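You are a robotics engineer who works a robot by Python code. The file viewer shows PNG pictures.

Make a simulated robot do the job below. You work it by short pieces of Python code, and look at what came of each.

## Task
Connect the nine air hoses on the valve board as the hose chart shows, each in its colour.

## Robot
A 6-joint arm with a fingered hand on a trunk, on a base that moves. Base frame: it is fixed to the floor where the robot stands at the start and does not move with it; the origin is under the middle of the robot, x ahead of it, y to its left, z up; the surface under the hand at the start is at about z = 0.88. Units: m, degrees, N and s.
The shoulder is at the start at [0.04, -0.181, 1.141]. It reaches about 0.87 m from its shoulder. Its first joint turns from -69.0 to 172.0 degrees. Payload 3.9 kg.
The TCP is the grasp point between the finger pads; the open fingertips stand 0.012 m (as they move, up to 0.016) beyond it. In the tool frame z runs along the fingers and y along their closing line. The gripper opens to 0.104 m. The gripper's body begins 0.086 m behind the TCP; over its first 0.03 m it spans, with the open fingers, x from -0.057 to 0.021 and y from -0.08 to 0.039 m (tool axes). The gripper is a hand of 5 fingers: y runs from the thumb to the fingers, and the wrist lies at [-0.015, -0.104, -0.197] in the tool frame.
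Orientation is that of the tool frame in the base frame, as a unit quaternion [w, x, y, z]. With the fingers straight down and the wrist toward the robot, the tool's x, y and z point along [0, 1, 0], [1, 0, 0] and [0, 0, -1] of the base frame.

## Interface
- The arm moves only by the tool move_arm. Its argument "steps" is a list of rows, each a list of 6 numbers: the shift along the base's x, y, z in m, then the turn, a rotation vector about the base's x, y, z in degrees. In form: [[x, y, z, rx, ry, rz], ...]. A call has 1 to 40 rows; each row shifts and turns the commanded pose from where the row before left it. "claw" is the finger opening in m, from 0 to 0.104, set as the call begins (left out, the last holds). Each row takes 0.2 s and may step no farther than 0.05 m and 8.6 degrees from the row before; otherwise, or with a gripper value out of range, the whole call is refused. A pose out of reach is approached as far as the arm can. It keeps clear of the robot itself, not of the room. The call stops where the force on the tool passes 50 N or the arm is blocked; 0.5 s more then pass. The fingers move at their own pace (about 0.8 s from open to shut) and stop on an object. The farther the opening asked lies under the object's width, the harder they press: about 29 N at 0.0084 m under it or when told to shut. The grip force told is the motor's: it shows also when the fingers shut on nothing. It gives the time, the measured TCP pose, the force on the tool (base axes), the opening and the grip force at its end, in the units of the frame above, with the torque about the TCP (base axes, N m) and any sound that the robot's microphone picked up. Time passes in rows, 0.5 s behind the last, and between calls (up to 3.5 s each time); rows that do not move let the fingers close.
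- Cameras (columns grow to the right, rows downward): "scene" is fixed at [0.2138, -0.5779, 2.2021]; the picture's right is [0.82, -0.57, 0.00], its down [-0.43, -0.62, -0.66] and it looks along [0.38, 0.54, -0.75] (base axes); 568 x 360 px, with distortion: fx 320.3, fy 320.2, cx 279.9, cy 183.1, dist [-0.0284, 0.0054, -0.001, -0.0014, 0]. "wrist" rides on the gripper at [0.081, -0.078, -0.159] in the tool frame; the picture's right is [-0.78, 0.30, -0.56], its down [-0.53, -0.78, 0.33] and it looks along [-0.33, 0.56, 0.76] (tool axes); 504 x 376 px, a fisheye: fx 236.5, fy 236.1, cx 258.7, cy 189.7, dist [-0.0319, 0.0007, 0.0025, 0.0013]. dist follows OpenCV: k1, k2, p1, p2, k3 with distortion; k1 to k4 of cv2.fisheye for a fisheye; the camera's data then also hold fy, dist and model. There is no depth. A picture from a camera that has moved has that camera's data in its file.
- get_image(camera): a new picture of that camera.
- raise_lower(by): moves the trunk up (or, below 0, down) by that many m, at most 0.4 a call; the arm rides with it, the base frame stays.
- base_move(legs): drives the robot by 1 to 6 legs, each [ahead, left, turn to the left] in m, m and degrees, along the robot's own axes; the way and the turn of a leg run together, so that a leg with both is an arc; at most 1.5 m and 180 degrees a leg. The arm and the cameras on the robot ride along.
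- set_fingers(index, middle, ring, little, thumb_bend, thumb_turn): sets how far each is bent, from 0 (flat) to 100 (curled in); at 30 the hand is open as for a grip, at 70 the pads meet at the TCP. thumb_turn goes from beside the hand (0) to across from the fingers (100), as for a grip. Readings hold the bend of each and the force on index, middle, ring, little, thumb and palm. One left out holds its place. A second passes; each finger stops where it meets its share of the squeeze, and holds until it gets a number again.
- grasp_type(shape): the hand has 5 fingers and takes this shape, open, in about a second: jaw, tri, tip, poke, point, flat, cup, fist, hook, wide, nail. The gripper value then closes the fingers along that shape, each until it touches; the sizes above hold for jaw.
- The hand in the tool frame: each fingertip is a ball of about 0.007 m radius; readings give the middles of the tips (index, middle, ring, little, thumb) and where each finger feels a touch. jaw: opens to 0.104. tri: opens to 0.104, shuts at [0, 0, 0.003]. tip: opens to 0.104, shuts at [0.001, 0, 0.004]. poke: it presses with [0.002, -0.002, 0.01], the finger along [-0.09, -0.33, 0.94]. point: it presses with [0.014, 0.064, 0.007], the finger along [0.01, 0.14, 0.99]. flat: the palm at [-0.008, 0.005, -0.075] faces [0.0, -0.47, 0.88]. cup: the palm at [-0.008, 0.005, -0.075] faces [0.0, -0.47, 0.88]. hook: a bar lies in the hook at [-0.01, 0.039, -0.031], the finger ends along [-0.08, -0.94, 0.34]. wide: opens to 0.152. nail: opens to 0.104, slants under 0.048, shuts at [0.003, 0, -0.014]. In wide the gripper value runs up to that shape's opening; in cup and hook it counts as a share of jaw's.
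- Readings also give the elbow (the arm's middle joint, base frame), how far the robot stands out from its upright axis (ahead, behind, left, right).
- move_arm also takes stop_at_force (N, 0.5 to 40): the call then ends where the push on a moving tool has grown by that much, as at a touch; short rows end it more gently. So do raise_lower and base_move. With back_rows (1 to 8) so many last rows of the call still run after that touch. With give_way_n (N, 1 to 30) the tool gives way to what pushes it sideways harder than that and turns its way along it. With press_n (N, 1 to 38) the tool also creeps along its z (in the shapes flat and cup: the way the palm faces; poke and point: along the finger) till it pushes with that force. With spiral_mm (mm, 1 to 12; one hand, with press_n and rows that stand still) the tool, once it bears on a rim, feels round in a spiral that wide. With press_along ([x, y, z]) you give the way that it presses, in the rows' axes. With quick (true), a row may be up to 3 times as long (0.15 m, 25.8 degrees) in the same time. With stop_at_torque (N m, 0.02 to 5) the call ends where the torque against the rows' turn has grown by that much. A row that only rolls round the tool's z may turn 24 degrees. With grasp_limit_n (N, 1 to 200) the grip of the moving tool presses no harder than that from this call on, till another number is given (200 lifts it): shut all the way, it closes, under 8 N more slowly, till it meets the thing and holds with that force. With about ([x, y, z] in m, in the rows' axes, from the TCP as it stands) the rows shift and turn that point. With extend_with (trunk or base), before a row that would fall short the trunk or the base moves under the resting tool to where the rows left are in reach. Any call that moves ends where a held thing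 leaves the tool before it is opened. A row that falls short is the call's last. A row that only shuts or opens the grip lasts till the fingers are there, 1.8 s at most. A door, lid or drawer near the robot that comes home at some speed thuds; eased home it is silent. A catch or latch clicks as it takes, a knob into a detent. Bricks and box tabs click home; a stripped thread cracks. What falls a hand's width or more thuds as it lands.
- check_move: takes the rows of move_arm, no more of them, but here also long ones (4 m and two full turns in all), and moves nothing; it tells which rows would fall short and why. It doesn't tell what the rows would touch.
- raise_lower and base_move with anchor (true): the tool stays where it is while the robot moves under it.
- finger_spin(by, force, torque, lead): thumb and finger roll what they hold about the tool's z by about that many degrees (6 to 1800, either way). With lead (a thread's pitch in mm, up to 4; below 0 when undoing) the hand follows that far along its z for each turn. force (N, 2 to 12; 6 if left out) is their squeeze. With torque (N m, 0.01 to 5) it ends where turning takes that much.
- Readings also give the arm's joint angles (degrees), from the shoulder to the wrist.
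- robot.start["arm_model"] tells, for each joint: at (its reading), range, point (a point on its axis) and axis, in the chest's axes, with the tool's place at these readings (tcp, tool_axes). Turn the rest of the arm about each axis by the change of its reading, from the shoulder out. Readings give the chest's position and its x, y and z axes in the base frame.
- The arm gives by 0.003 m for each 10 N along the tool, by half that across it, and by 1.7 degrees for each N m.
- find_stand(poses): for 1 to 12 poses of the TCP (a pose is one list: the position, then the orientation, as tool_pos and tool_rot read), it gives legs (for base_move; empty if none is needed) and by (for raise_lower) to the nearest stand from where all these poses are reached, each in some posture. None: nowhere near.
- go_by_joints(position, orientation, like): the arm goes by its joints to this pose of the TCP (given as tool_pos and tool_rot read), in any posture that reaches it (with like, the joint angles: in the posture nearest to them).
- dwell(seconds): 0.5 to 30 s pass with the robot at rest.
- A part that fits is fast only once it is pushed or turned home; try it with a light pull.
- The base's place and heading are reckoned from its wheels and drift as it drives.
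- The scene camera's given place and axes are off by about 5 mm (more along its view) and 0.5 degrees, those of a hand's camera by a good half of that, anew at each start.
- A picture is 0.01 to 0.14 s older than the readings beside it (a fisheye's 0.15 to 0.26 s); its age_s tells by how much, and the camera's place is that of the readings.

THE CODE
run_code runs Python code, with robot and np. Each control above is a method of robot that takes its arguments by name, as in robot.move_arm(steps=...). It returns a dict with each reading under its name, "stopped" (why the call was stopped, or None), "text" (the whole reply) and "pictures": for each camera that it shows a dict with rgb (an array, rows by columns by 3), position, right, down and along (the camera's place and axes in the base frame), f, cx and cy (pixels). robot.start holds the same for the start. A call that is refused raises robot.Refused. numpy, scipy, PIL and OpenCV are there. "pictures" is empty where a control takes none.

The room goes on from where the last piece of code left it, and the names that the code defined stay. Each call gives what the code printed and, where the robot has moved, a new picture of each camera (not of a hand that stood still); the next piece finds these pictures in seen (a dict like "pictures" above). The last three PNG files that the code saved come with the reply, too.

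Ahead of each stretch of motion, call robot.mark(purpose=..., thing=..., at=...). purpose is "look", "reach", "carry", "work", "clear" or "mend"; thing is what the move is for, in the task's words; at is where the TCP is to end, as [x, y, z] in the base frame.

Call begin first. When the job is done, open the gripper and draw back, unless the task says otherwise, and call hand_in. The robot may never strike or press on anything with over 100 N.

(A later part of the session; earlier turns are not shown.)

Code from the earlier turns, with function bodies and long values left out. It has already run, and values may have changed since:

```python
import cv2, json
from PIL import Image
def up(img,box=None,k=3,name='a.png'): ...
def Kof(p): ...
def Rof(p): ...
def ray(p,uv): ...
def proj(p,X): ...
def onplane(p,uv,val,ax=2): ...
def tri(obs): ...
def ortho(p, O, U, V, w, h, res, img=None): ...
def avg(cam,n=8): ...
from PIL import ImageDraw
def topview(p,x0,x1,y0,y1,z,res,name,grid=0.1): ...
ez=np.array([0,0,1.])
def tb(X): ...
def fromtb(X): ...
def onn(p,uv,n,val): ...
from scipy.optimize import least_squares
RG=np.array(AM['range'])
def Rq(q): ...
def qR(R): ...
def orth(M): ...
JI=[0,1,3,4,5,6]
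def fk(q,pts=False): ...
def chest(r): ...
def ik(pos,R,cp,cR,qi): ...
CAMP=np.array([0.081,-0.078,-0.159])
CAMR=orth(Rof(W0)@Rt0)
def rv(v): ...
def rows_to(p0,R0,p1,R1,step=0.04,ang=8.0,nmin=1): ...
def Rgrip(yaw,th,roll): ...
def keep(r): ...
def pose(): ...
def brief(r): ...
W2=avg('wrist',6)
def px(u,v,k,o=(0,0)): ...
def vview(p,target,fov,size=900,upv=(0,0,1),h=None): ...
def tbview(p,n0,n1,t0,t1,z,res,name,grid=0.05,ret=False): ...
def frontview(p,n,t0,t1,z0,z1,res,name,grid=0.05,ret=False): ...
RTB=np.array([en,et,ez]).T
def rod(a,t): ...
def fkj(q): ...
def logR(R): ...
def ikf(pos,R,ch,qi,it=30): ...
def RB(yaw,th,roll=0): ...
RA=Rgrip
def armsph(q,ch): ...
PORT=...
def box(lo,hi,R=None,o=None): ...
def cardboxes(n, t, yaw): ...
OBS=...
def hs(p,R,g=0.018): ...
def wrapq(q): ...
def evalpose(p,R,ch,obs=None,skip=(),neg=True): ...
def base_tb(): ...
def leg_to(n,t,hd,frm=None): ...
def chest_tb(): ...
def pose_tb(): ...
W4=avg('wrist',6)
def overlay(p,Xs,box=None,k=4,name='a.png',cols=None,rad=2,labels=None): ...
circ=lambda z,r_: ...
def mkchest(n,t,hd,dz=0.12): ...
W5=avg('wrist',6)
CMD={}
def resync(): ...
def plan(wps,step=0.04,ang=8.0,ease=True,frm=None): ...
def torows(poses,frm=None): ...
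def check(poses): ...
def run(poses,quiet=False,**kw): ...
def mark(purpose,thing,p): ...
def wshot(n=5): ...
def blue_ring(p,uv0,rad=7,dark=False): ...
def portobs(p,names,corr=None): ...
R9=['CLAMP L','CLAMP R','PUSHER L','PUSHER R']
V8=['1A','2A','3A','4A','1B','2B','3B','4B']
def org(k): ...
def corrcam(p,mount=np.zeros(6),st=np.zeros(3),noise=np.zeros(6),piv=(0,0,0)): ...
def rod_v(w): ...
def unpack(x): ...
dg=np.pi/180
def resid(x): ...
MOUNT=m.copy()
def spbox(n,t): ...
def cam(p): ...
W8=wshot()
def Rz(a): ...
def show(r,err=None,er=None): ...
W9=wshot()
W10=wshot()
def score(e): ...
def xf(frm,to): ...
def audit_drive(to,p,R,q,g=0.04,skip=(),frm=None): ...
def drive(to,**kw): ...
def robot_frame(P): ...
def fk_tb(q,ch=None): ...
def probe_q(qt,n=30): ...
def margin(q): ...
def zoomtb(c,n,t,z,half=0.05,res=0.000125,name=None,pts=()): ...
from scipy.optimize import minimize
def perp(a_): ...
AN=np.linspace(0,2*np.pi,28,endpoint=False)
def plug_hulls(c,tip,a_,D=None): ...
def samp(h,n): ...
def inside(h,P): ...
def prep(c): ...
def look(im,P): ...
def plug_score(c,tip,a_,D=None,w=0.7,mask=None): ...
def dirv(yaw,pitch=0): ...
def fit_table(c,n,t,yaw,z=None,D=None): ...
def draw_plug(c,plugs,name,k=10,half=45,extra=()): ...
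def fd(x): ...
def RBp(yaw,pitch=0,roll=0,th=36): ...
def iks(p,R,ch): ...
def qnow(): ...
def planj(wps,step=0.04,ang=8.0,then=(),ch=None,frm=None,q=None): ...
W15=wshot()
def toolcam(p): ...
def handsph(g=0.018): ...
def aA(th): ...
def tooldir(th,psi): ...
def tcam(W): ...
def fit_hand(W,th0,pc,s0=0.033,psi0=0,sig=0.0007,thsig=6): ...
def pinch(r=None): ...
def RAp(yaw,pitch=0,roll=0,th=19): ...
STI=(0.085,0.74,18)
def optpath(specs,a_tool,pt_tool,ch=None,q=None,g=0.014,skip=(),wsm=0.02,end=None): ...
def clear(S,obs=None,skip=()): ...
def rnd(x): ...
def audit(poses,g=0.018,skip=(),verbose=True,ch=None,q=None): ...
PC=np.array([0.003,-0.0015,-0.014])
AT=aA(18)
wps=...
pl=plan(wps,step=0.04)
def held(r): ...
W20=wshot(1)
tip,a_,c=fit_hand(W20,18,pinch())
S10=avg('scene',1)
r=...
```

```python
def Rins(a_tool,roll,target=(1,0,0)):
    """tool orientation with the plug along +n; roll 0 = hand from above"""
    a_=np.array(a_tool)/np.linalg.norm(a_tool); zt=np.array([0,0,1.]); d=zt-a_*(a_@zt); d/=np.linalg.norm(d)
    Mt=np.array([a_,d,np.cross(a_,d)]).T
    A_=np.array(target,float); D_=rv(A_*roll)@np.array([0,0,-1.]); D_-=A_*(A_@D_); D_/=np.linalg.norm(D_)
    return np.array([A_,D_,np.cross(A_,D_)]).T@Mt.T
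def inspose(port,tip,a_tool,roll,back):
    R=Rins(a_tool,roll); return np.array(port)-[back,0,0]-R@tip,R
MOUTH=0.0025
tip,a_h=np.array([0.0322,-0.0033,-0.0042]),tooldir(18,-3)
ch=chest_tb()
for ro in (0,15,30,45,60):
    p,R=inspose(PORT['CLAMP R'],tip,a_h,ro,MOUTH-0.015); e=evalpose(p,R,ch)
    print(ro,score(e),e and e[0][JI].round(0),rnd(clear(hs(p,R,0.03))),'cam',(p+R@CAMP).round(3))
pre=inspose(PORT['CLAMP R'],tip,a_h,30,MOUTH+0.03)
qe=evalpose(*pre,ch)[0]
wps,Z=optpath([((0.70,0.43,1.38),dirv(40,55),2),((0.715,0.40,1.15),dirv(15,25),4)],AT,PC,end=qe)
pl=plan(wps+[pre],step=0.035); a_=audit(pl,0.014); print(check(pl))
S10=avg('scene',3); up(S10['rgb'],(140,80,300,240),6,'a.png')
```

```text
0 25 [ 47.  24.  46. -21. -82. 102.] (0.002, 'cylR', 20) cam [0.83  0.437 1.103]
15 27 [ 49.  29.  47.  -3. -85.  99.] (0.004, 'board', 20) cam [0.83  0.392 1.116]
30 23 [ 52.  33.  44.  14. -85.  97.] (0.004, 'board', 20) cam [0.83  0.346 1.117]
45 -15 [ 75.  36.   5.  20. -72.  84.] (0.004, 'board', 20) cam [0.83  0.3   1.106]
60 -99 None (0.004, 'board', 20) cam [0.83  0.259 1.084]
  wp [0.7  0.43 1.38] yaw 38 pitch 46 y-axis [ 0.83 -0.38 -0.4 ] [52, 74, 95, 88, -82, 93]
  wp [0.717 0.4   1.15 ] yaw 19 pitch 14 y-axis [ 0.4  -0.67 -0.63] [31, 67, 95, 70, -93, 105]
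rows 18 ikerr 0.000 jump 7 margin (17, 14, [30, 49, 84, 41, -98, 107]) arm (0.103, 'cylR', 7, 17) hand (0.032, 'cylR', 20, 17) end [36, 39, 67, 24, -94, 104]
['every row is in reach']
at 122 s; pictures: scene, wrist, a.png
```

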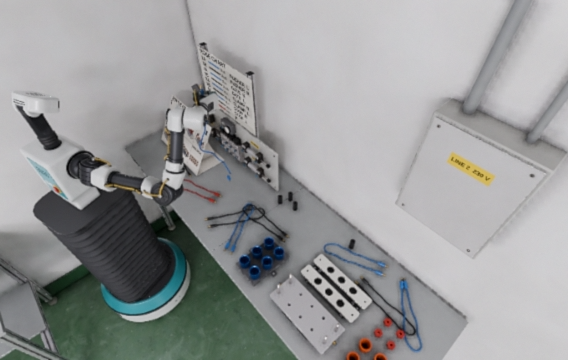

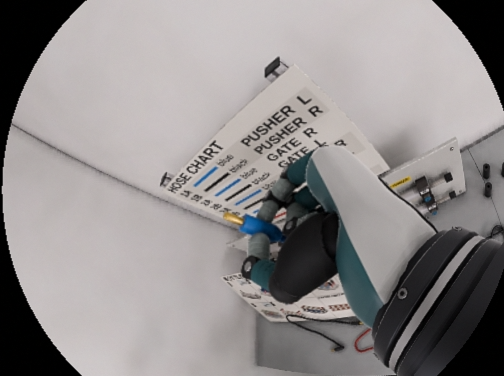

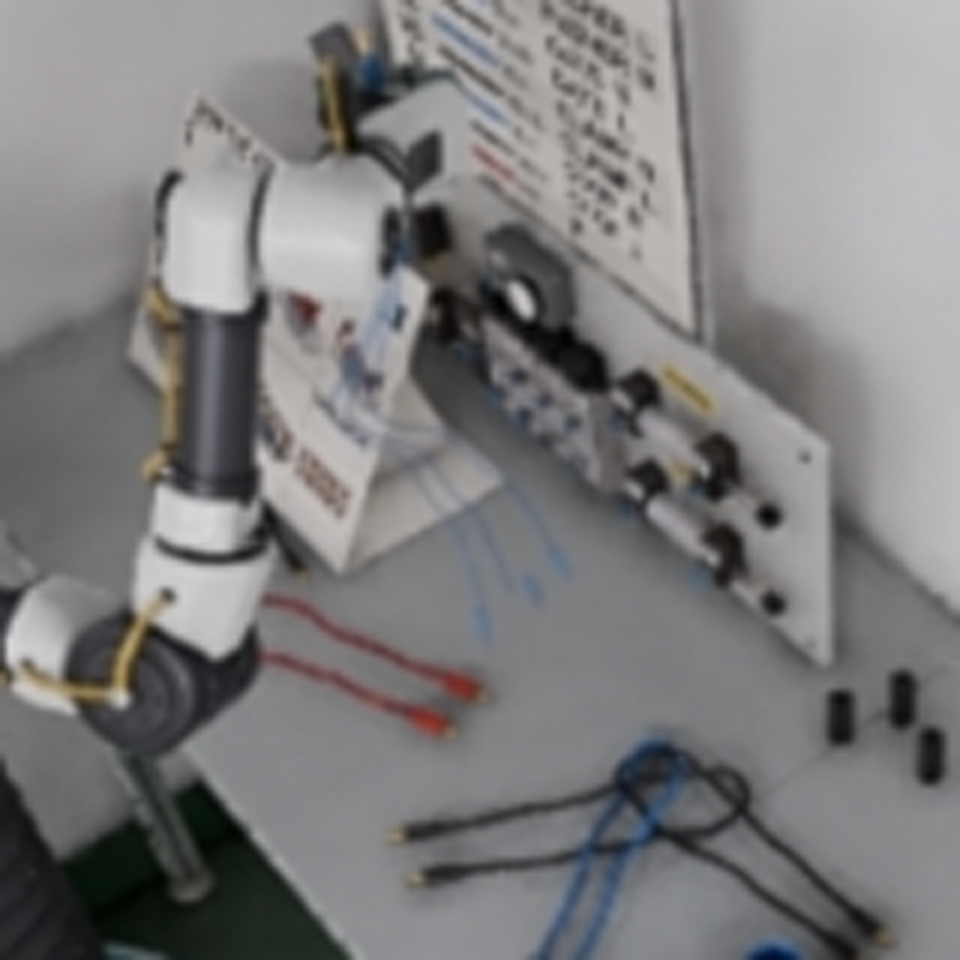

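```python
mark('carry','blue hose plug to CLAMP R',inspose(PORT['CLAMP R'],tip,a_h,28,-0.012)[0])
pre=inspose(PORT['CLAMP R'],tip,a_h,28,MOUTH+0.025)
pl=plan(wps+[pre],step=0.035); a_=audit(pl,0.014)
r=run(pl,hold=1)
W21=wshot(3); c21=cam(W21); tipf,af,c=fit_hand(W21,18,pinch(),s0=0.031); draw_plug(c,[(tipf,af)],'a.png',half=70,k=7)
S11=avg('scene',6); up(S11['rgb'],(160,120,310,250),7,'b.png')
```

```text
rows 18 ikerr 0.000 jump 8 margin (17, 14, [31, 48, 84, 39, -98, 106]) arm (0.097, 'cylR', 7, 17) hand (0.029, 'cylR', 20, 17) end [37, 37, 65, 20, -93, 103]
t 127.9 stop: None | tcp [0.7554 0.3712 0.9274] err mm [-2.2  0.9  1. ] [0.1 0.1 0.2] | F [ 0.7 -0.5  0.7] gap 0.006 grip 6.7 ff [6.2, 0.0, 0.0, 0.0, 6.1, 0.0]
    {'touch': [[0.0032, 0.0045, -0.0145], None, None, None, [0.0041, -0.0081, -0.0136]]}
in hand: th 7.9 psi 1.4 off 0.2 0.0 s 31.5 tip [34.8 -1.  -9.5] score 7289
at 128 s; pictures: scene, wrist, a.png, b.png
```

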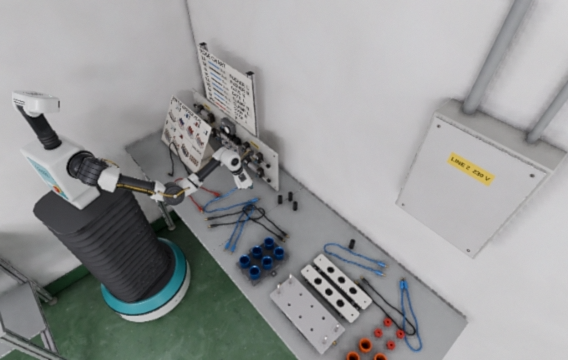

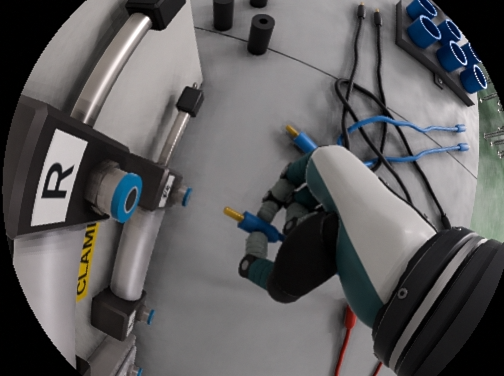

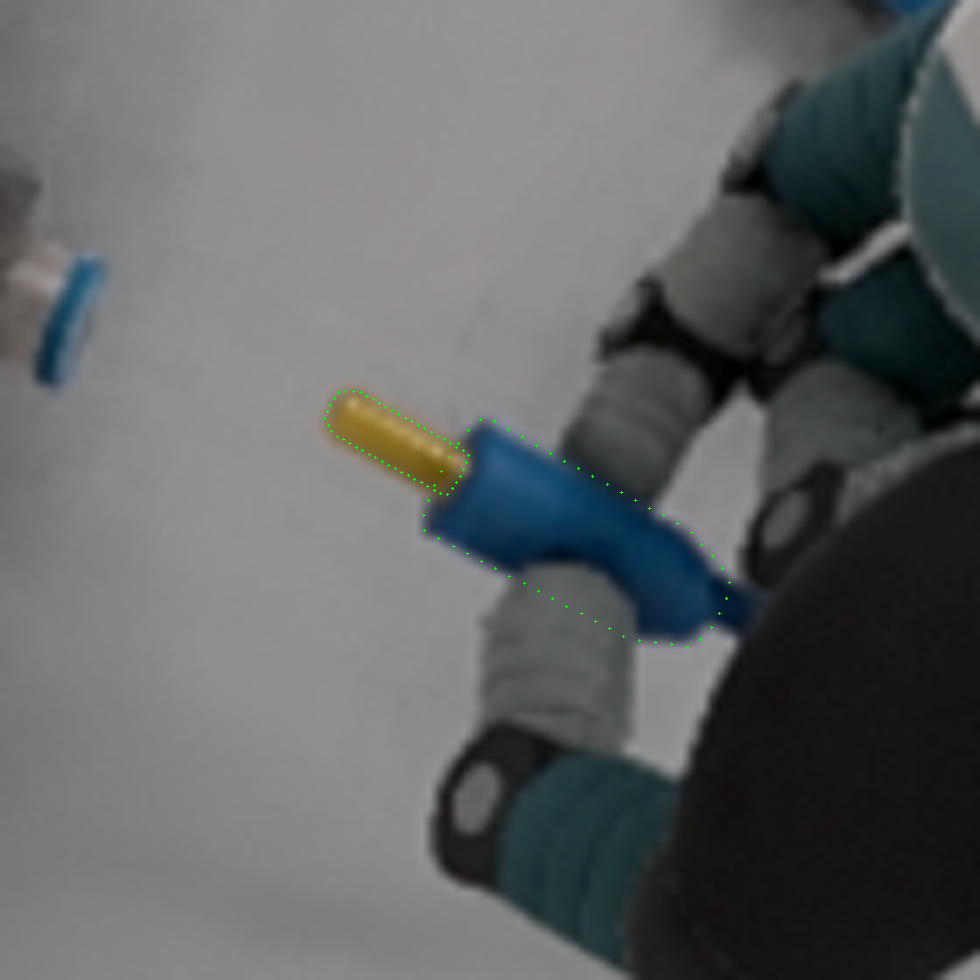

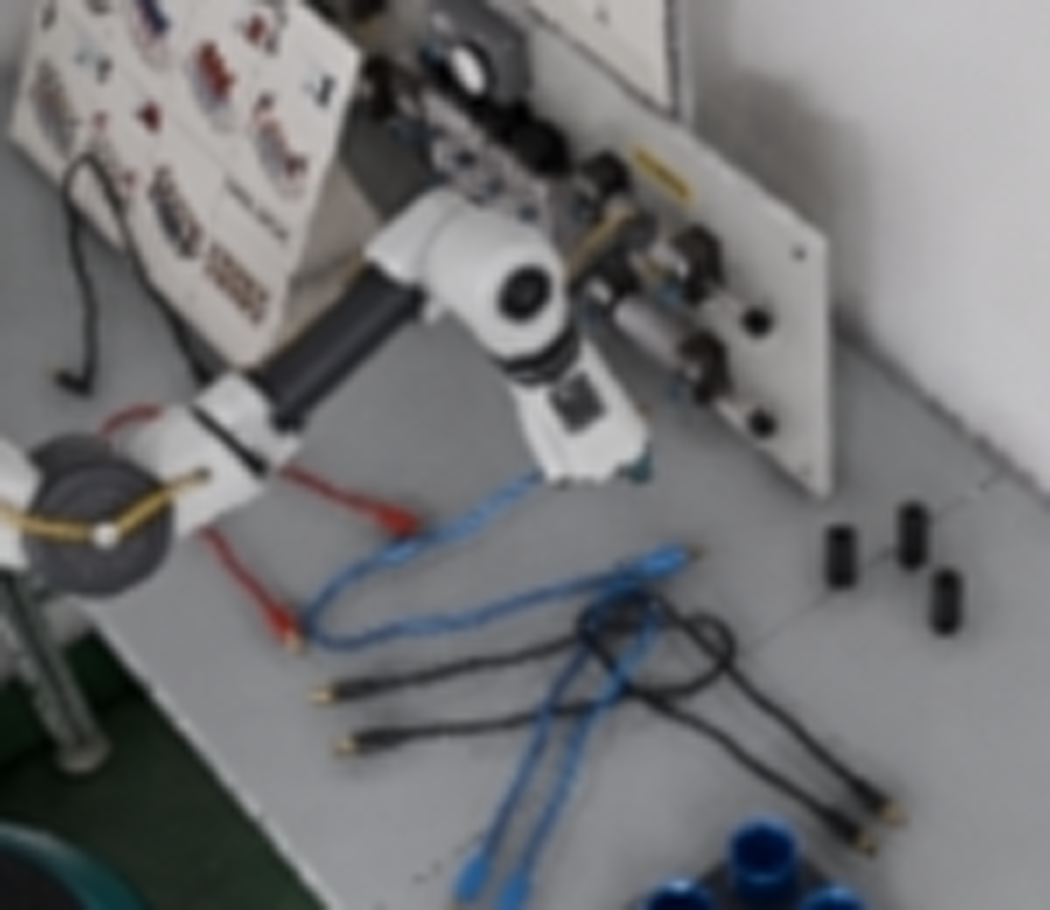

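```python
W21=wshot(6); c21=cam(W21); c=tcam(W21)
pc=np.array([0.0033,-0.0016,-0.0142])
def prof_hand(c,pc,ths,s0=0.031):
    out=[];x=np.zeros(4)
    for th in ths:
        def mk(x):
            a_=tooldir(th,x[0]*3); u=np.cross(a_,[0,1,0]);u/=np.linalg.norm(u); v=np.cross(u,a_)
            return pc+u*x[1]*1e-3+v*x[2]*1e-3+a_*(s0+x[3]*1e-3),a_
        f=lambda x,w:-plug_score(c,*mk(x),None,w)+25*((x[1]/0.7)**2+(x[2]/0.7)**2)
        for w in (1.4,0.7):
            s_=minimize(f,x,args=(w,),method='Nelder-Mead',options=dict(initial_simplex=x+np.vstack([np.zeros(4),np.eye(4)*w]),xatol=0.03,fatol=1)); x=s_.x
        print(th,'psi %.1f'%(x[0]*3),x[1:].round(1),round(-s_.fun),(mk(x)[0]*1e3).round(1)); out.append(mk(x))
    return out
o=prof_hand(c,pc,range(18,-16,-4))
Image.fromarray(np.hstack([np.array(draw_plug(c,[o[i]],None,half=32,k=8)) for i in (0,3,6)])).save('a.png')
overlay(c21,[fromtb([np.array(PORT[k])-[MOUTH,0,0] for k in ('CLAMP R','CLAMP L','PUSHER R','4B')])],(60,140,260,376),5,'b.png',rad=3)
```

```text
18 psi 6.7 [0.8 0.  0.8] 6890 [33.1  2.1 -3.6]
14 psi 4.5 [ 0.7 -0.1  0.8] 7152 [33.9  0.8 -5.8]
10 psi 2.3 [ 0.5 -0.1  0.8] 7279 [34.5 -0.4 -8.2]
6 psi 0.5 [ 0.1 -0.3  0.9] 7353 [ 35.   -1.7 -10.8]
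2 psi -1.4 [-0.  -0.4  1.2] 7359 [ 35.5  -2.8 -13.1]
-2 psi -3.2 [-0.2 -0.7  1.5] 7272 [ 35.7  -4.1 -15.6]
-6 psi -5.0 [-0.2 -0.7  2.2] 7100 [ 36.1  -5.2 -17.8]
-10 psi -7.1 [-0.  -0.7  3.1] 6590 [ 36.5  -6.5 -20.1]
-14 psi -8.9 [-0.3 -0.8  4.6] 6154 [ 37.3  -7.9 -22.9]
at 128 s; pictures: a.png, b.png
```

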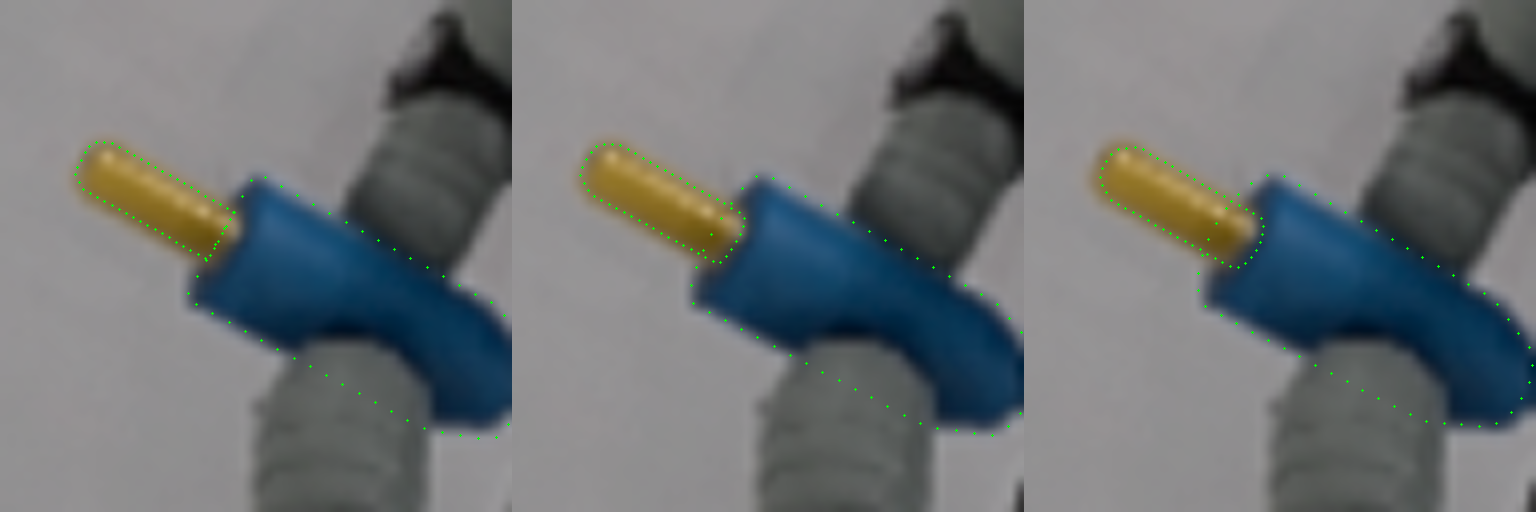

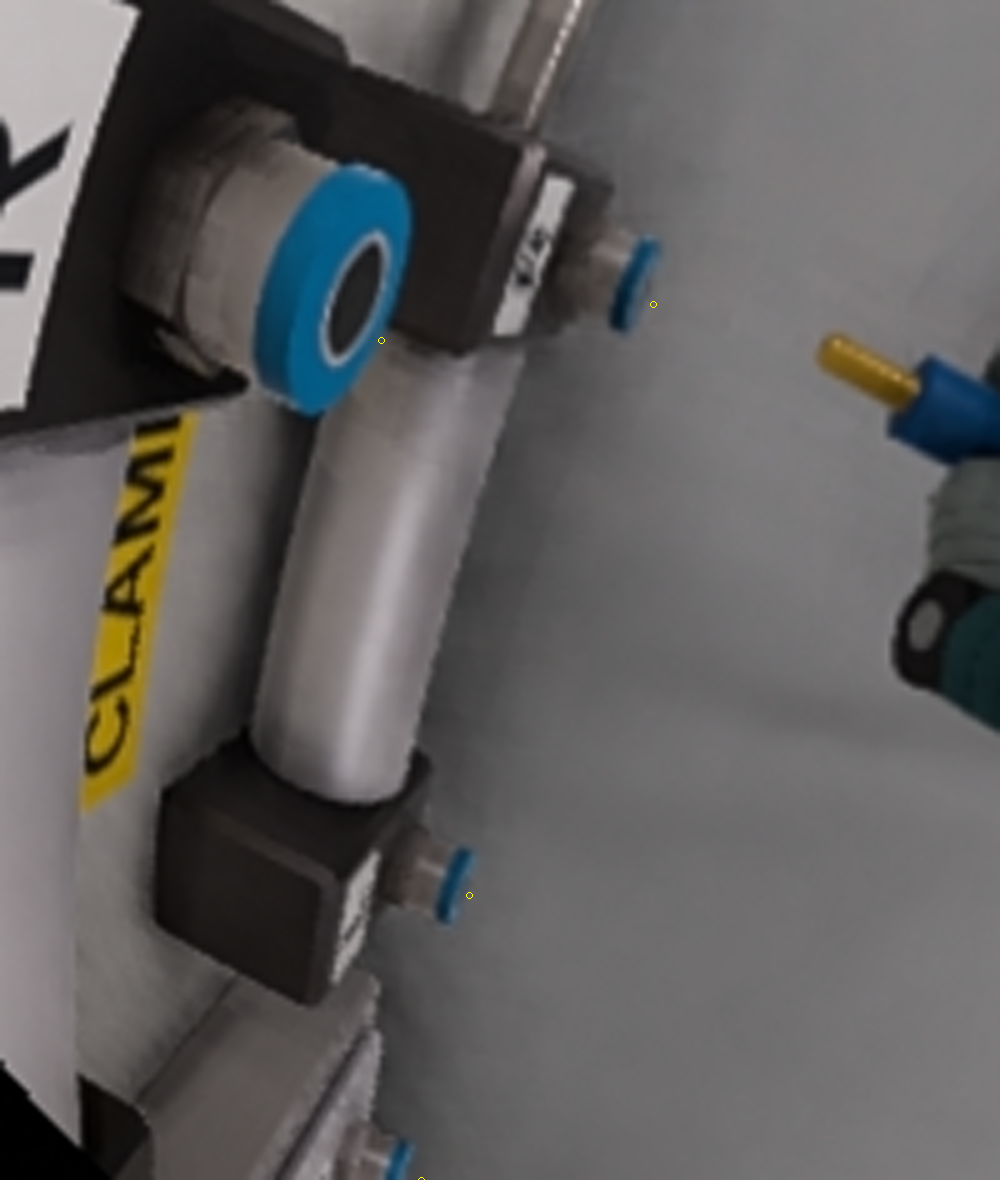

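```python
CD=dict(r=0.008,h=0.003)
def collar_hull(c,X,D=None):
    D=D or CD; ring=np.c_[np.zeros(len(AN)),np.cos(AN),np.sin(AN)]*D['r']
    uv=proj(c,fromtb(np.vstack([X+ring,X+ring+[D['h'],0,0]]))).astype(np.float32); return cv2.convexHull(uv)[:,0,:].astype(float)
def blueimg(c):
    if '_b' not in c:
        im=c['rgb'].astype(np.float32); b=(im[...,2]-im[...,0])/(0.5*(im[...,2]+im[...,0])+60)
        c['_b']=np.repeat(cv2.resize(b,None,fx=4,fy=4,interpolation=cv2.INTER_CUBIC)[...,None],3,2)
    return c['_b']
def collar_score(c,X,duv,D=None,w=1.0):
    P,N,ds=samp(collar_hull(c,X,D)+duv,60); b=blueimg(c)
    return float((np.clip(look(b,P-w*N)[:,0],0,0.6)-np.clip(look(b,P+w*N)[:,0],0,0.6)).mean())
def fit_collar(c,X,rng=6):
    X=np.array(X,float); uv=proj(c,fromtb(X))[0]
    if not(6<uv[0]<498 and 6<uv[1]<370): return None
    P,N,ds=samp(collar_hull(c,X),60); b=blueimg(c)
    f=lambda d,w:-float((np.clip(look(b,P+d-w*N)[:,0],0,0.6)-np.clip(look(b,P+d+w*N)[:,0],0,0.6)).mean())
    G=[np.array([i,j],float) for i in range(-rng,rng+1) for j in range(-rng,rng+1)]; d=min(G,key=lambda d:f(d,1.3))
    s_=minimize(f,d,args=(1.0,),method='Nelder-Mead',options=dict(initial_simplex=d+np.array([[0,0],[.5,0],[0,.5]]),xatol=0.03,fatol=1e-4))
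    return uv+s_.x,-s_.fun
MP={k:np.array(v,float)-[0.0015,0,0] for k,v in PORT.items()}
X=MP['PUSHER R']
def f(x):
    D=dict(r=x[2]*1e-3,h=x[3]*1e-3); return -collar_score(c21,X,x[:2],D,1.0)
s_=minimize(f,[-3,-8,8,3],method='Nelder-Mead',options=dict(initial_simplex=np.array([-3,-8,8,3])+np.vstack([np.zeros(4),np.diag([2,2,.6,.6])]))); print(s_.x,s_.fun,np.linalg.norm(fromtb(X)-c21['position']))
for k in ('CLAMP R','CLAMP L'):
    X=MP[k]; s_=minimize(f,[-2,-3,8,3],method='Nelder-Mead',options=dict(initial_simplex=np.array([-2,-3,8,3])+np.vstack([np.zeros(4),np.diag([1,1,.6,.6])]))); print(k,s_.x,s_.fun)
c9=cam(W9); c21_=c21
for k in ('CLAMP R','CLAMP L','PUSHER L'):
    X=MP[k]; c21=c9; s_=minimize(f,[0,0,8,3],method='Nelder-Mead',options=dict(initial_simplex=np.array([0,0,8,3])+np.vstack([np.zeros(4),np.diag([1,1,.6,.6])]))); print(k,s_.x,s_.fun)
c21=c21_
```

```text
[-1.99653592 -7.56921422  7.6362495   3.02847345] -0.468739777803421 0.07434370963265788
CLAMP R [-1.81949027 -6.0461414   4.61765658  1.11973821] -0.3527897298336029
CLAMP L [-1.5426494  -1.7083794   6.49560935  1.36295383] -0.396684855222702
CLAMP R [-0.80489791 -1.38222825  8.54075014  0.08326705] -0.42182424664497375
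CLAMP L [-0.43610205 -1.34411144  8.28967676  1.68409371] -0.3943338692188263
PUSHER L [-1.16677614 -0.53781468  8.48430002  0.0665128 ] -0.4465709924697876
at 128 s; pictures: none, as the robot has not moved
```

```python
CD.update(r=0.0078,h=0.003)
VIS={'W2':(W2,1,R9+V8+['P','AIR']),'W4':(W4,1,R9+V8+['AIR']),'W5':(W5,2,['CLAMP L','PUSHER L','AIR']+V8),
'W8':(W8,2,['CLAMP R','AIR','P','1A','2A','3A','1B','2B','3B']),'W9':(W9,2,['CLAMP R','CLAMP L','PUSHER L','AIR']+V8),'W10':(W10,2,['CLAMP R','PUSHER R']),
'W15':(W15,3,R9+['4A','4B']),'W21':(W21,4,['CLAMP R','CLAMP L','PUSHER R'])}
OB2={}
for nm,(W,sd,ks) in VIS.items():
    c=cam(W); OB2[nm]={}
    for k in ks:
        o=fit_collar(c,MP[k],9 if nm=='W21' else 3)
        if o and o[1]>0.08: OB2[nm][k]=o[0]
    print(nm,{k:(v-proj(c,fromtb(MP[k]))[0]).round(1).tolist() for k,v in OB2[nm].items()})
BP0=np.array([0.044,0.9402,0.05, 0.003,0.0925,0.962, 0,0.008,1.098, 0.0,0.170,0.280,0.939,1.049])
def board(b):
    D={}
    for i in range(4):
        for j,nm in enumerate('BA'): D['%d%s'%(i+1,nm)]=np.array([0,-0.0235+(1.5-i)*b[0],b[1]+j*b[2]])
    D['P']=b[3:6].copy();D['AIR']=b[6:9].copy()
    for nm,w in (('CLAMP',b[12]),('PUSHER',b[13])): D[nm+' L']=np.array([b[9],-b[10],w]);D[nm+' R']=np.array([b[9],-b[11],w])
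    for nm,w in (('STOP',b[12]),('GATE',b[13])): D[nm+' R']=np.array([b[9],b[10],w]);D[nm+' L']=np.array([b[9],b[11],w])
    return D
def place(D,ps): return {k:rod(ez,ps[2])@v+[ps[0],ps[1],ps[3] if len(ps)>3 else 0] for k,v in D.items()}
nms=list(VIS); sts=[1,2,3,4]
def un(x): return x[:14],x[14:20],{s_:x[20+3*i:23+3*i] for i,s_ in enumerate(sts)},x[32:].reshape(-1,6)
def res2(x):
    b,m_,ps,nz=un(x); D=board(b); r_=[]
    for i,nm in enumerate(nms):
        W,sd,_=VIS[nm]; c=corrcam(W,m_,noise=nz[i]); Pp=place(D,ps[sd]); ks=list(OB2[nm])
        r_.append(((proj(c,fromtb([Pp[k] for k in ks]))-np.array([OB2[nm][k] for k in ks]))/0.3).ravel())
    r_+=[(m_[:3]-MOUNT[:3])/0.0015,(m_[3:]-MOUNT[3:])/(0.15*dg),(nz/([0.001]*3+[0.07*dg]*3)).ravel(),(b-BP0)/0.01]
    for a_,b_ in ((1,2),(2,3),(3,4)): r_.append((ps[a_]-ps[b_])/[0.005,0.005,0.4*dg])
    return np.concatenate(r_)
x0=np.r_[BP0,MOUNT,np.tile([0.81,0.645,0],4),np.zeros(6*len(nms))]
sol=least_squares(res2,x0,loss='soft_l1',x_scale=0.002); b,m_,ps,nz=un(sol.x)
print('rms',np.sqrt(np.mean(sol.fun**2)));print(b.round(4));print((m_[:3]*1e3).round(1),(m_[3:]/dg).round(2));print({k:(v*[1,1,1/dg]).round(4) for k,v in ps.items()}); print((nz[:,:3]*1e3).round(1))
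```

```text
W2 {'CLAMP L': [-1.5, -1.8], 'CLAMP R': [-2.0, -2.2], 'PUSHER L': [-2.5, -1.3], 'PUSHER R': [-2.8, -1.7], '1A': [-1.8, -0.9], '2A': [-1.8, -1.1], '3A': [-1.8, -1.2], '4A': [-2.1, -1.2], '1B': [-1.5, -0.9], '2B': [-1.7, -1.2], '3B': [-1.7, -1.1], '4B': [-1.6, -1.3], 'P': [-1.6, -0.7], 'AIR': [-1.5, -0.8]}
W4 {'CLAMP L': [-0.9, -1.0], 'CLAMP R': [-1.1, -1.5], 'PUSHER L': [-1.1, -1.3], 'PUSHER R': [-1.5, -1.4], '1A': [-1.2, -1.0], '2A': [-1.0, -0.8], '3A': [-1.0, -1.0], '4A': [-1.0, -1.1], '1B': [-0.9, -0.9], '2B': [-0.9, -0.9], '3B': [-0.8, -1.0], '4B': [-1.0, -0.9], 'AIR': [-0.4, -0.9]}
W5 {'PUSHER L': [0.5, -0.1], 'AIR': [0.1, -0.6], '1A': [0.4, -0.2], '2A': [0.0, -0.3], '3A': [0.1, -0.1], '4A': [0.2, -0.2], '1B': [0.5, -0.3], '2B': [0.2, -0.2], '3B': [0.2, -0.2], '4B': [0.5, -0.0]}
W8 {'CLAMP R': [-0.4, -1.0], 'AIR': [-0.5, -2.8], 'P': [-0.1, -2.4], '1A': [-1.4, -2.8], '2A': [-1.1, -3.2], '3A': [-0.7, -3.4], '1B': [-1.4, -2.3], '2B': [-1.4, -3.0], '3B': [-1.0, -2.8]}
W9 {'CLAMP R': [-1.2, -1.8], 'CLAMP L': [-0.6, -1.6], 'PUSHER L': [-1.2, -1.2], 'AIR': [-0.5, -0.3], '1A': [-1.2, -0.8], '2A': [-1.0, -0.9], '3A': [-0.9, -1.2], '4A': [-1.3, -1.1], '1B': [-1.0, -0.4], '2B': [-1.0, -0.6], '3B': [-0.8, -0.7], '4B': [-0.9, -0.6]}
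W10 {'CLAMP R': [-1.1, -1.4], 'PUSHER R': [0.1, -1.6]}
W15 {'CLAMP L': [0.2, -1.1], 'CLAMP R': [-0.4, -1.2], 'PUSHER L': [-1.5, -1.0], 'PUSHER R': [-0.5, -1.1], '4A': [-1.1, -1.0], '4B': [-0.8, -1.1]}
W21 {'CLAMP R': [-0.2, -2.5], 'CLAMP L': [0.1, -0.7], 'PUSHER R': [-2.0, -7.3]}
rms 0.437962661435618
[ 4.4000e-02  9.3870e-01  4.9900e-02  1.0000e-04  8.8200e-02  9.6330e-01
 -3.0000e-04  7.9000e-03  1.0979e+00  4.0000e-04  1.7140e-01  2.8100e-01
  9.3880e-01  1.0485e+00]
[0.4 0.6 2.4] [-0.26  0.09  0.35]
{1: array([0.8118, 0.6527, 0.4763]), 2: array([0.8108, 0.6471, 0.1808]), 3: array([0.8139, 0.6459, 0.3159]), 4: array([0.8117, 0.6446, 0.3053])}
[[ 0.2 -0.8  0.6]
 [-0.2  0.5  0.1]
 [-0.6  0.4 -0.3]
 [ 1.5 -0.7 -0.1]
 [-0.  -0.3  0.3]
 [-0.2  0.9 -0. ]
 [-0.2 -0.   0.3]
 [ 0.1  0.1 -1.1]]
at 128 s; pictures: none, as the robot has not moved
```

```python
MOUNT=m_.copy(); BB=b.copy(); BD=board(BB)
for k in ('STOP R','GATE R'): BD[k][1]=0.169
for k in ('STOP L','GATE L'): BD[k][1]=0.279
BPOSE=np.r_[ps[4],0.0]   # n0,t0,yaw,dz in the frame of the commanded pose
def cmdcam(W):
    p,R=W['cmd']; q=dict(W); q.pop('_f',None); q.pop('_b',None); q['position']=RTB@(p+R@CAMP); q['right'],q['down'],q['along']=CAMR@(RTB@R).T
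    return corrcam(q,MOUNT)
def ports(): return place(BD,BPOSE)
def locate(W,ks,rng=5,sig=(0.004,0.004,0.25*dg,0.0015),manual=None,minscore=0.08,update=True):
    global BPOSE
    c=cmdcam(W); Pp=ports(); ob={}
    for k in ks:
        d=np.linalg.norm(fromtb(Pp[k])-c['position']); o=fit_collar(c,Pp[k],int(np.ceil(rng*1e-3/d*236)))
        if o and o[1]>minscore: ob[k]=o[0]
    ob.update(manual or {})
    if not ob: print('no ports seen'); return c
    def f(x):
        Q=place(BD,x); return np.r_[((proj(c,fromtb([Q[k] for k in ob]))-np.array(list(ob.values())))/0.35).ravel(),(x[:3]-BPOSE[:3])/sig[:3],(x[3]-0.5*BPOSE[3])/sig[3]]
    s_=least_squares(f,BPOSE,loss='soft_l1',x_scale=0.001)
    print('board',(s_.x*[1,1,1/dg,1]).round(4),'shift mm',((s_.x-BPOSE)[[0,1,3]]*1e3).round(1),'res px',dict(zip(ob,np.linalg.norm(s_.fun[:2*len(ob)].reshape(-1,2)*0.35,axis=1).round(1).tolist())))
    if update: BPOSE=s_.x
    return c
def axis(): return dirv(np.degrees(BPOSE[2]))
def ins2(k,tip,a_hand,roll,depth):
    R=Rins(a_hand,roll,axis()); return ports()[k]+axis()*depth-R@tip,R
locate(W21,['CLAMP R','CLAMP L','PUSHER R'])
c=tcam(W21); o=prof_hand(c,pc,[8,4,0]); tip,a_p=o[1]
p1=ins2('CLAMP R',tip,tooldir(12,-1),28,-0.004)
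pl=plan([p1],step=0.012,ang=4); audit(pl,0.014)
mark('work','blue hose plug into CLAMP R',ins2('CLAMP R',tip,tooldir(19,-1),28,0.015)[0])
r=run(pl,hold=2)
```

```text
board [8.121e-01 6.443e-01 4.730e-01 3.000e-04] shift mm [ 0.4 -0.3  0.3] res px {'CLAMP R': 0.8, 'CLAMP L': 0.4, 'PUSHER R': 0.3}
8 psi 1.3 [ 0.6 -0.1  0.8] 7249 [34.7 -1.  -9.1]
4 psi -0.3 [ 0.4 -0.4  0.9] 7374 [ 35.1  -2.2 -11.6]
0 psi -2.4 [-0.  -0.6  1.3] 7360 [ 35.5  -3.5 -14.2]
rows 3 ikerr 0.000 jump 10 margin (23, 0, [41, 36, 60, 18, -92, 99]) arm (0.059, 'cylR', 7, 2) hand (0.006, 'board', 20, 2) end [51, 33, 44, 12, -89, 91]
t 128.9 stop: None | tcp [0.7784 0.3702 0.9231] err mm [-0.4 -0.2  1.2] [ 0.1 -0.2 -0.3] | F [-0.1 -0.7  0.2] gap 0.0062 grip 7.3 ff [6.8, 0.0, 0.0, 0.1, 6.6, 0.0]
    {'mean force': [0.06, 0.16, -0.59], 'touch': [[0.0041, 0.0048, -0.0138], None, None, None, [0.0039, -0.0081, -0.0151]]}
at 129 s; pictures: scene, wrist
```

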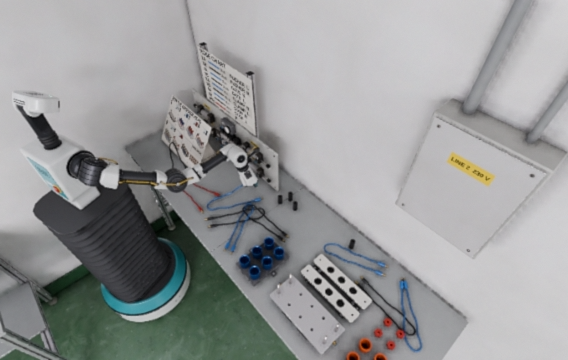

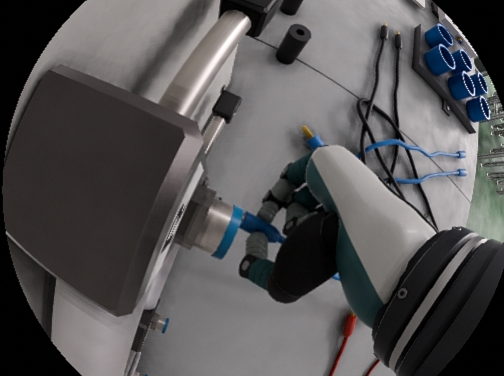

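```python
p1=ins2('CLAMP R',tip,tooldir(16,-1),9,-0.004)
pl=plan([p1],step=0.012,ang=6); audit(pl,0.014)
r=run(pl,hold=2)
W22=wshot(4); c=tcam(W22); o=prof_hand(c,pc,[8,4,0,-4])
cc=cmdcam(W22); Pp=ports()
I=draw_plug(c,[o[1]],None,half=50,k=10); d=ImageDraw.Draw(I)
for u,v in samp(collar_hull(cc,Pp['CLAMP R']),40)[0]:
    u=(u-I.org[0]+.5)*I.k-.5;v=(v-I.org[1]+.5)*I.k-.5; d.ellipse([u-1,v-1,u+1,v+1],fill='yellow')
I.save('a.png')
```

```text
rows 5 ikerr 0.000 jump 5 margin (26, 0, [50, 33, 47, 10, -89, 92]) arm (0.06, 'cylR', 7, 0) hand (0.004, 'cylR', 20, 4) end [44, 28, 53, -8, -86, 97]
t 130.6 stop: None | tcp [0.78  0.366 0.919] err mm [-0.3  1.3  0.8] [0.  0.1 0.1] | F [ 0.1  0.2 -0.4] gap 0.0062 grip 7.3 ff [6.7, 0.0, 0.0, 0.0, 6.7, 0.0]
    {'mean force': [0.29, -0.05, 0.14], 'touch': [[0.004, 0.0051, -0.0139], None, None, None, [0.0045, -0.0086, -0.0151]]}
8 psi 2.0 [ 0.9 -0.1  0.6] 7028 [34.4 -0.6 -8.9]
4 psi -0.2 [ 0.3 -0.4  0.7] 7209 [ 34.9  -2.1 -11.7]
0 psi -1.5 [ 0.2 -0.6  0.9] 7203 [ 35.2  -3.1 -14. ]
-4 psi -3.8 [-0.  -0.7  1.6] 7032 [ 35.7  -4.4 -16.5]
at 131 s; pictures: scene, wrist, a.png
```

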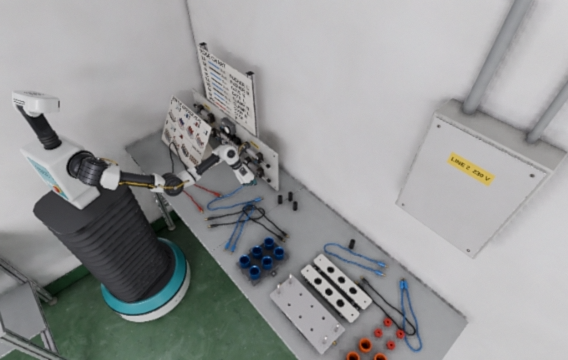

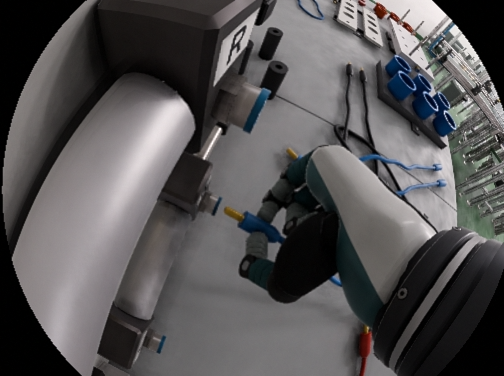

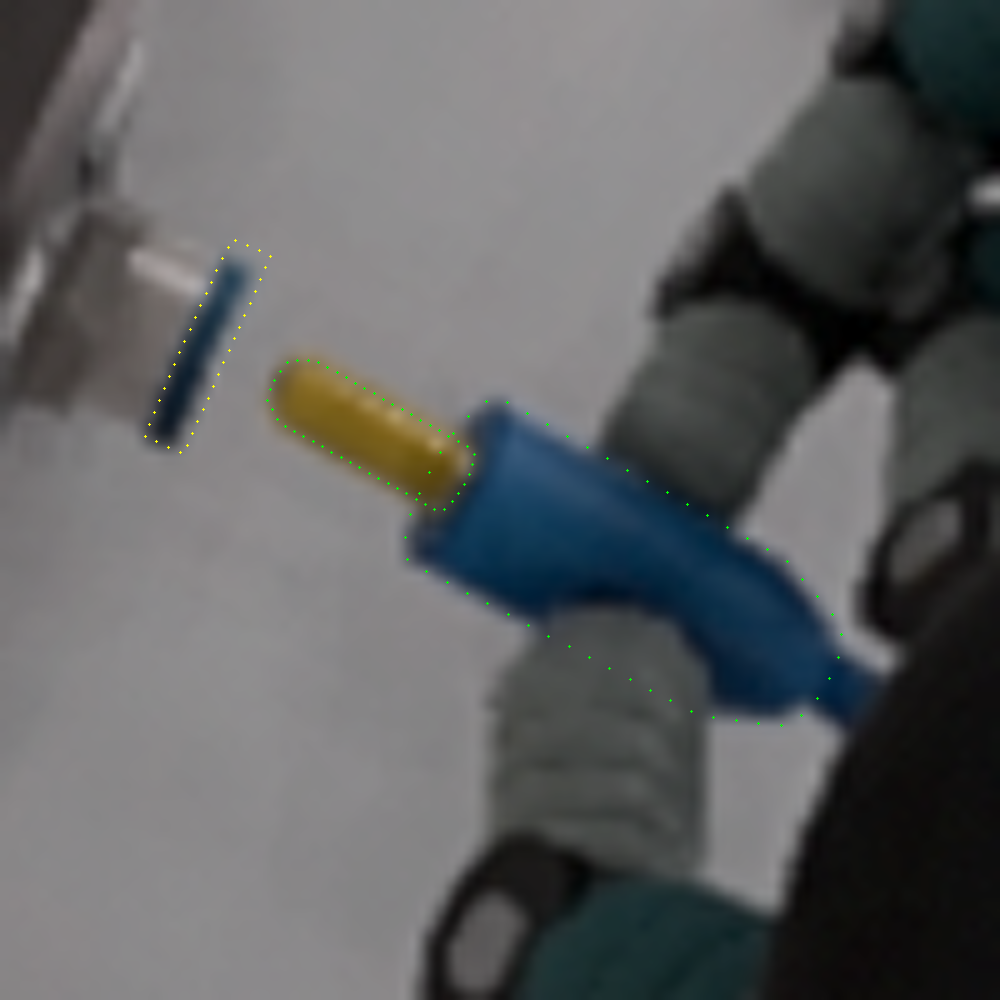

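```python
locate(W22,['CLAMP R','CLAMP L','PUSHER R'])
tip=np.array([0.035,-0.0025,-0.0126])
def depth_of(k,tip):
    pm,Rm=CMD['p'],CMD['R']; d=pm+Rm@tip-ports()[k]; return (np.array([d@axis(),d@np.cross(ez,axis()),d[2]])*1e3).round(1)
print(depth_of('CLAMP R',tip))
pa=ins2('CLAMP R',tip,tooldir(16,-1),9,-0.003); pb=ins2('CLAMP R',tip,tooldir(16,-1),9,0.005)
r=run(plan([pa],step=0.003,ease=False)+plan([pb],step=0.002,ease=False,frm=pa),stop_at_force=3); print(depth_of('CLAMP R',tip))
W23=wshot(2); up(W23['rgb'],(195,170,295,270),10,'a.png')
```

```text
board [ 0.8137  0.6448  0.1282 -0.0014] shift mm [ 1.6  0.5 -1.7] res px {'CLAMP R': 0.5, 'CLAMP L': 0.3, 'PUSHER R': 0.2}
[-4.3  0.1  2.9]
t 132.4 stop: stopped in row 6: the force on the tool changed by as much as was asked; the commanded pose now lies on the ro | tcp [0.785  0.367  0.9147] err mm [-4.5  1.7 -0.9] [-0.   0.1 -0.3] | F [-2.5 -0.9 -0.9] gap 0.0069 grip 9.9 ff [8.8, 0.0, 0.0, 0.1, 8.3, 0.0]
    {'touch': [[0.004, 0.005, -0.0144], None, None, None, [0.0031, -0.0077, -0.0154]]}
[ 0.5  1.6 -0.9]
at 132 s; pictures: scene, wrist, a.png
```

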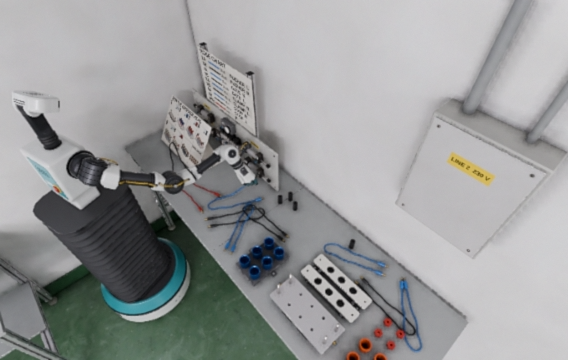

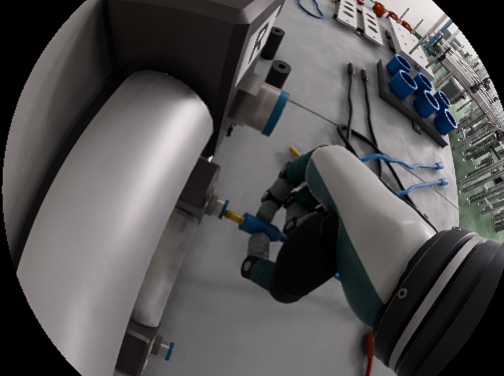

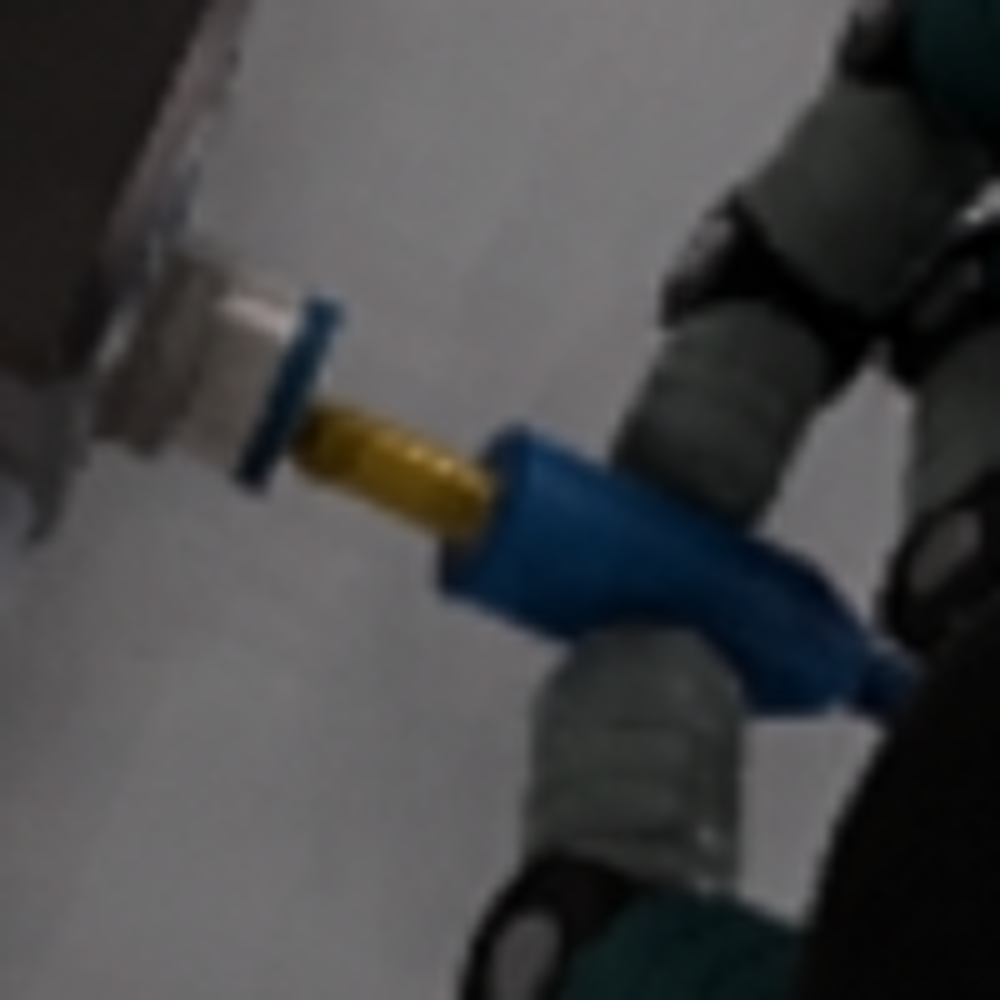

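```python
def servo_meas(k,W,ths,pc,others=(),name='a.png',verbose=True):
    """tip and mouth in the tool frame, from one picture"""
    c=tcam(W); o=prof_hand(c,pc,ths); cc=cmdcam(W); Pp=ports(); p,R=W['cmd']
    ob=fit_collar(cc,Pp[k],4); d=ray(cc,ob[0])[0]@RTB; C0=cc['position']@RTB; X=C0+d*np.linalg.norm(Pp[k]-C0)
    tip_=o[len(o)//2][0]; e=p+R@tip_-X; ax=axis(); v=d-ax*(d@ax); v/=np.linalg.norm(v); l=np.cross(ax,v)
    print('collar score %.2f shift'%ob[1],((X-Pp[k])*1e3).round(1),'| tip-mouth: axial %.1f lateral %.1f along view %.1f'%(e@ax*1e3,e@l*1e3,e@v*1e3),'l',l.round(2),'v',v.round(2))
    I=draw_plug(c,[o[len(o)//2]],None,half=50,k=10); dd=ImageDraw.Draw(I)
    for u,v_ in samp(collar_hull(cc,X),40)[0]:
        u=(u-I.org[0]+.5)*I.k-.5;v_=(v_-I.org[1]+.5)*I.k-.5; dd.ellipse([u-1,v_-1,u+1,v_+1],fill='yellow')
    if name: I.save(name)
    return dict(tip=tip_,a=o[len(o)//2][1],X=X,l=l,v=v,e=e)
r=run(plan([(CMD['p']-axis()*0.003+[0,-0.0018,0],CMD['R'])],step=0.004,ease=False),hold=2)
W24=wshot(3); M=servo_meas('CLAMP R',W24,[5,1,-3],pc)
```

```text
t 133.1 stop: None | tcp [0.782  0.3646 0.9164] err mm [ 0.  -0.6  1.7] [-0.   0.1  0.1] | F [-0.6  0.2 -0.5] gap 0.0062 grip 6.7 ff [8.1, 0.0, 0.0, 0.0, 8.1, 0.1]
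    {'mean force': [-0.33, 0.51, -0.1], 'touch': [[0.0031, 0.0049, -0.0145], None, None, None, [0.0023, -0.0087, -0.0146]]}
5 psi -3.8 [ 0.6 -0.1 -0.3] 6995 [ 33.8  -3.8 -11. ]
1 psi -5.2 [ 0.1 -0.5  0.2] 7070 [ 34.3  -4.9 -13.5]
-3 psi -6.9 [-0.1 -0.7  0.6] 6954 [ 34.5  -6.1 -15.9]
collar score 0.12 shift [-1.3  1.7 -0.5] | tip-mouth: axial -2.0 lateral -0.2 along view -1.1 l [-0.    0.96 -0.28] v [ 0.   -0.28 -0.96]
at 133 s; pictures: scene, wrist, a.png
```

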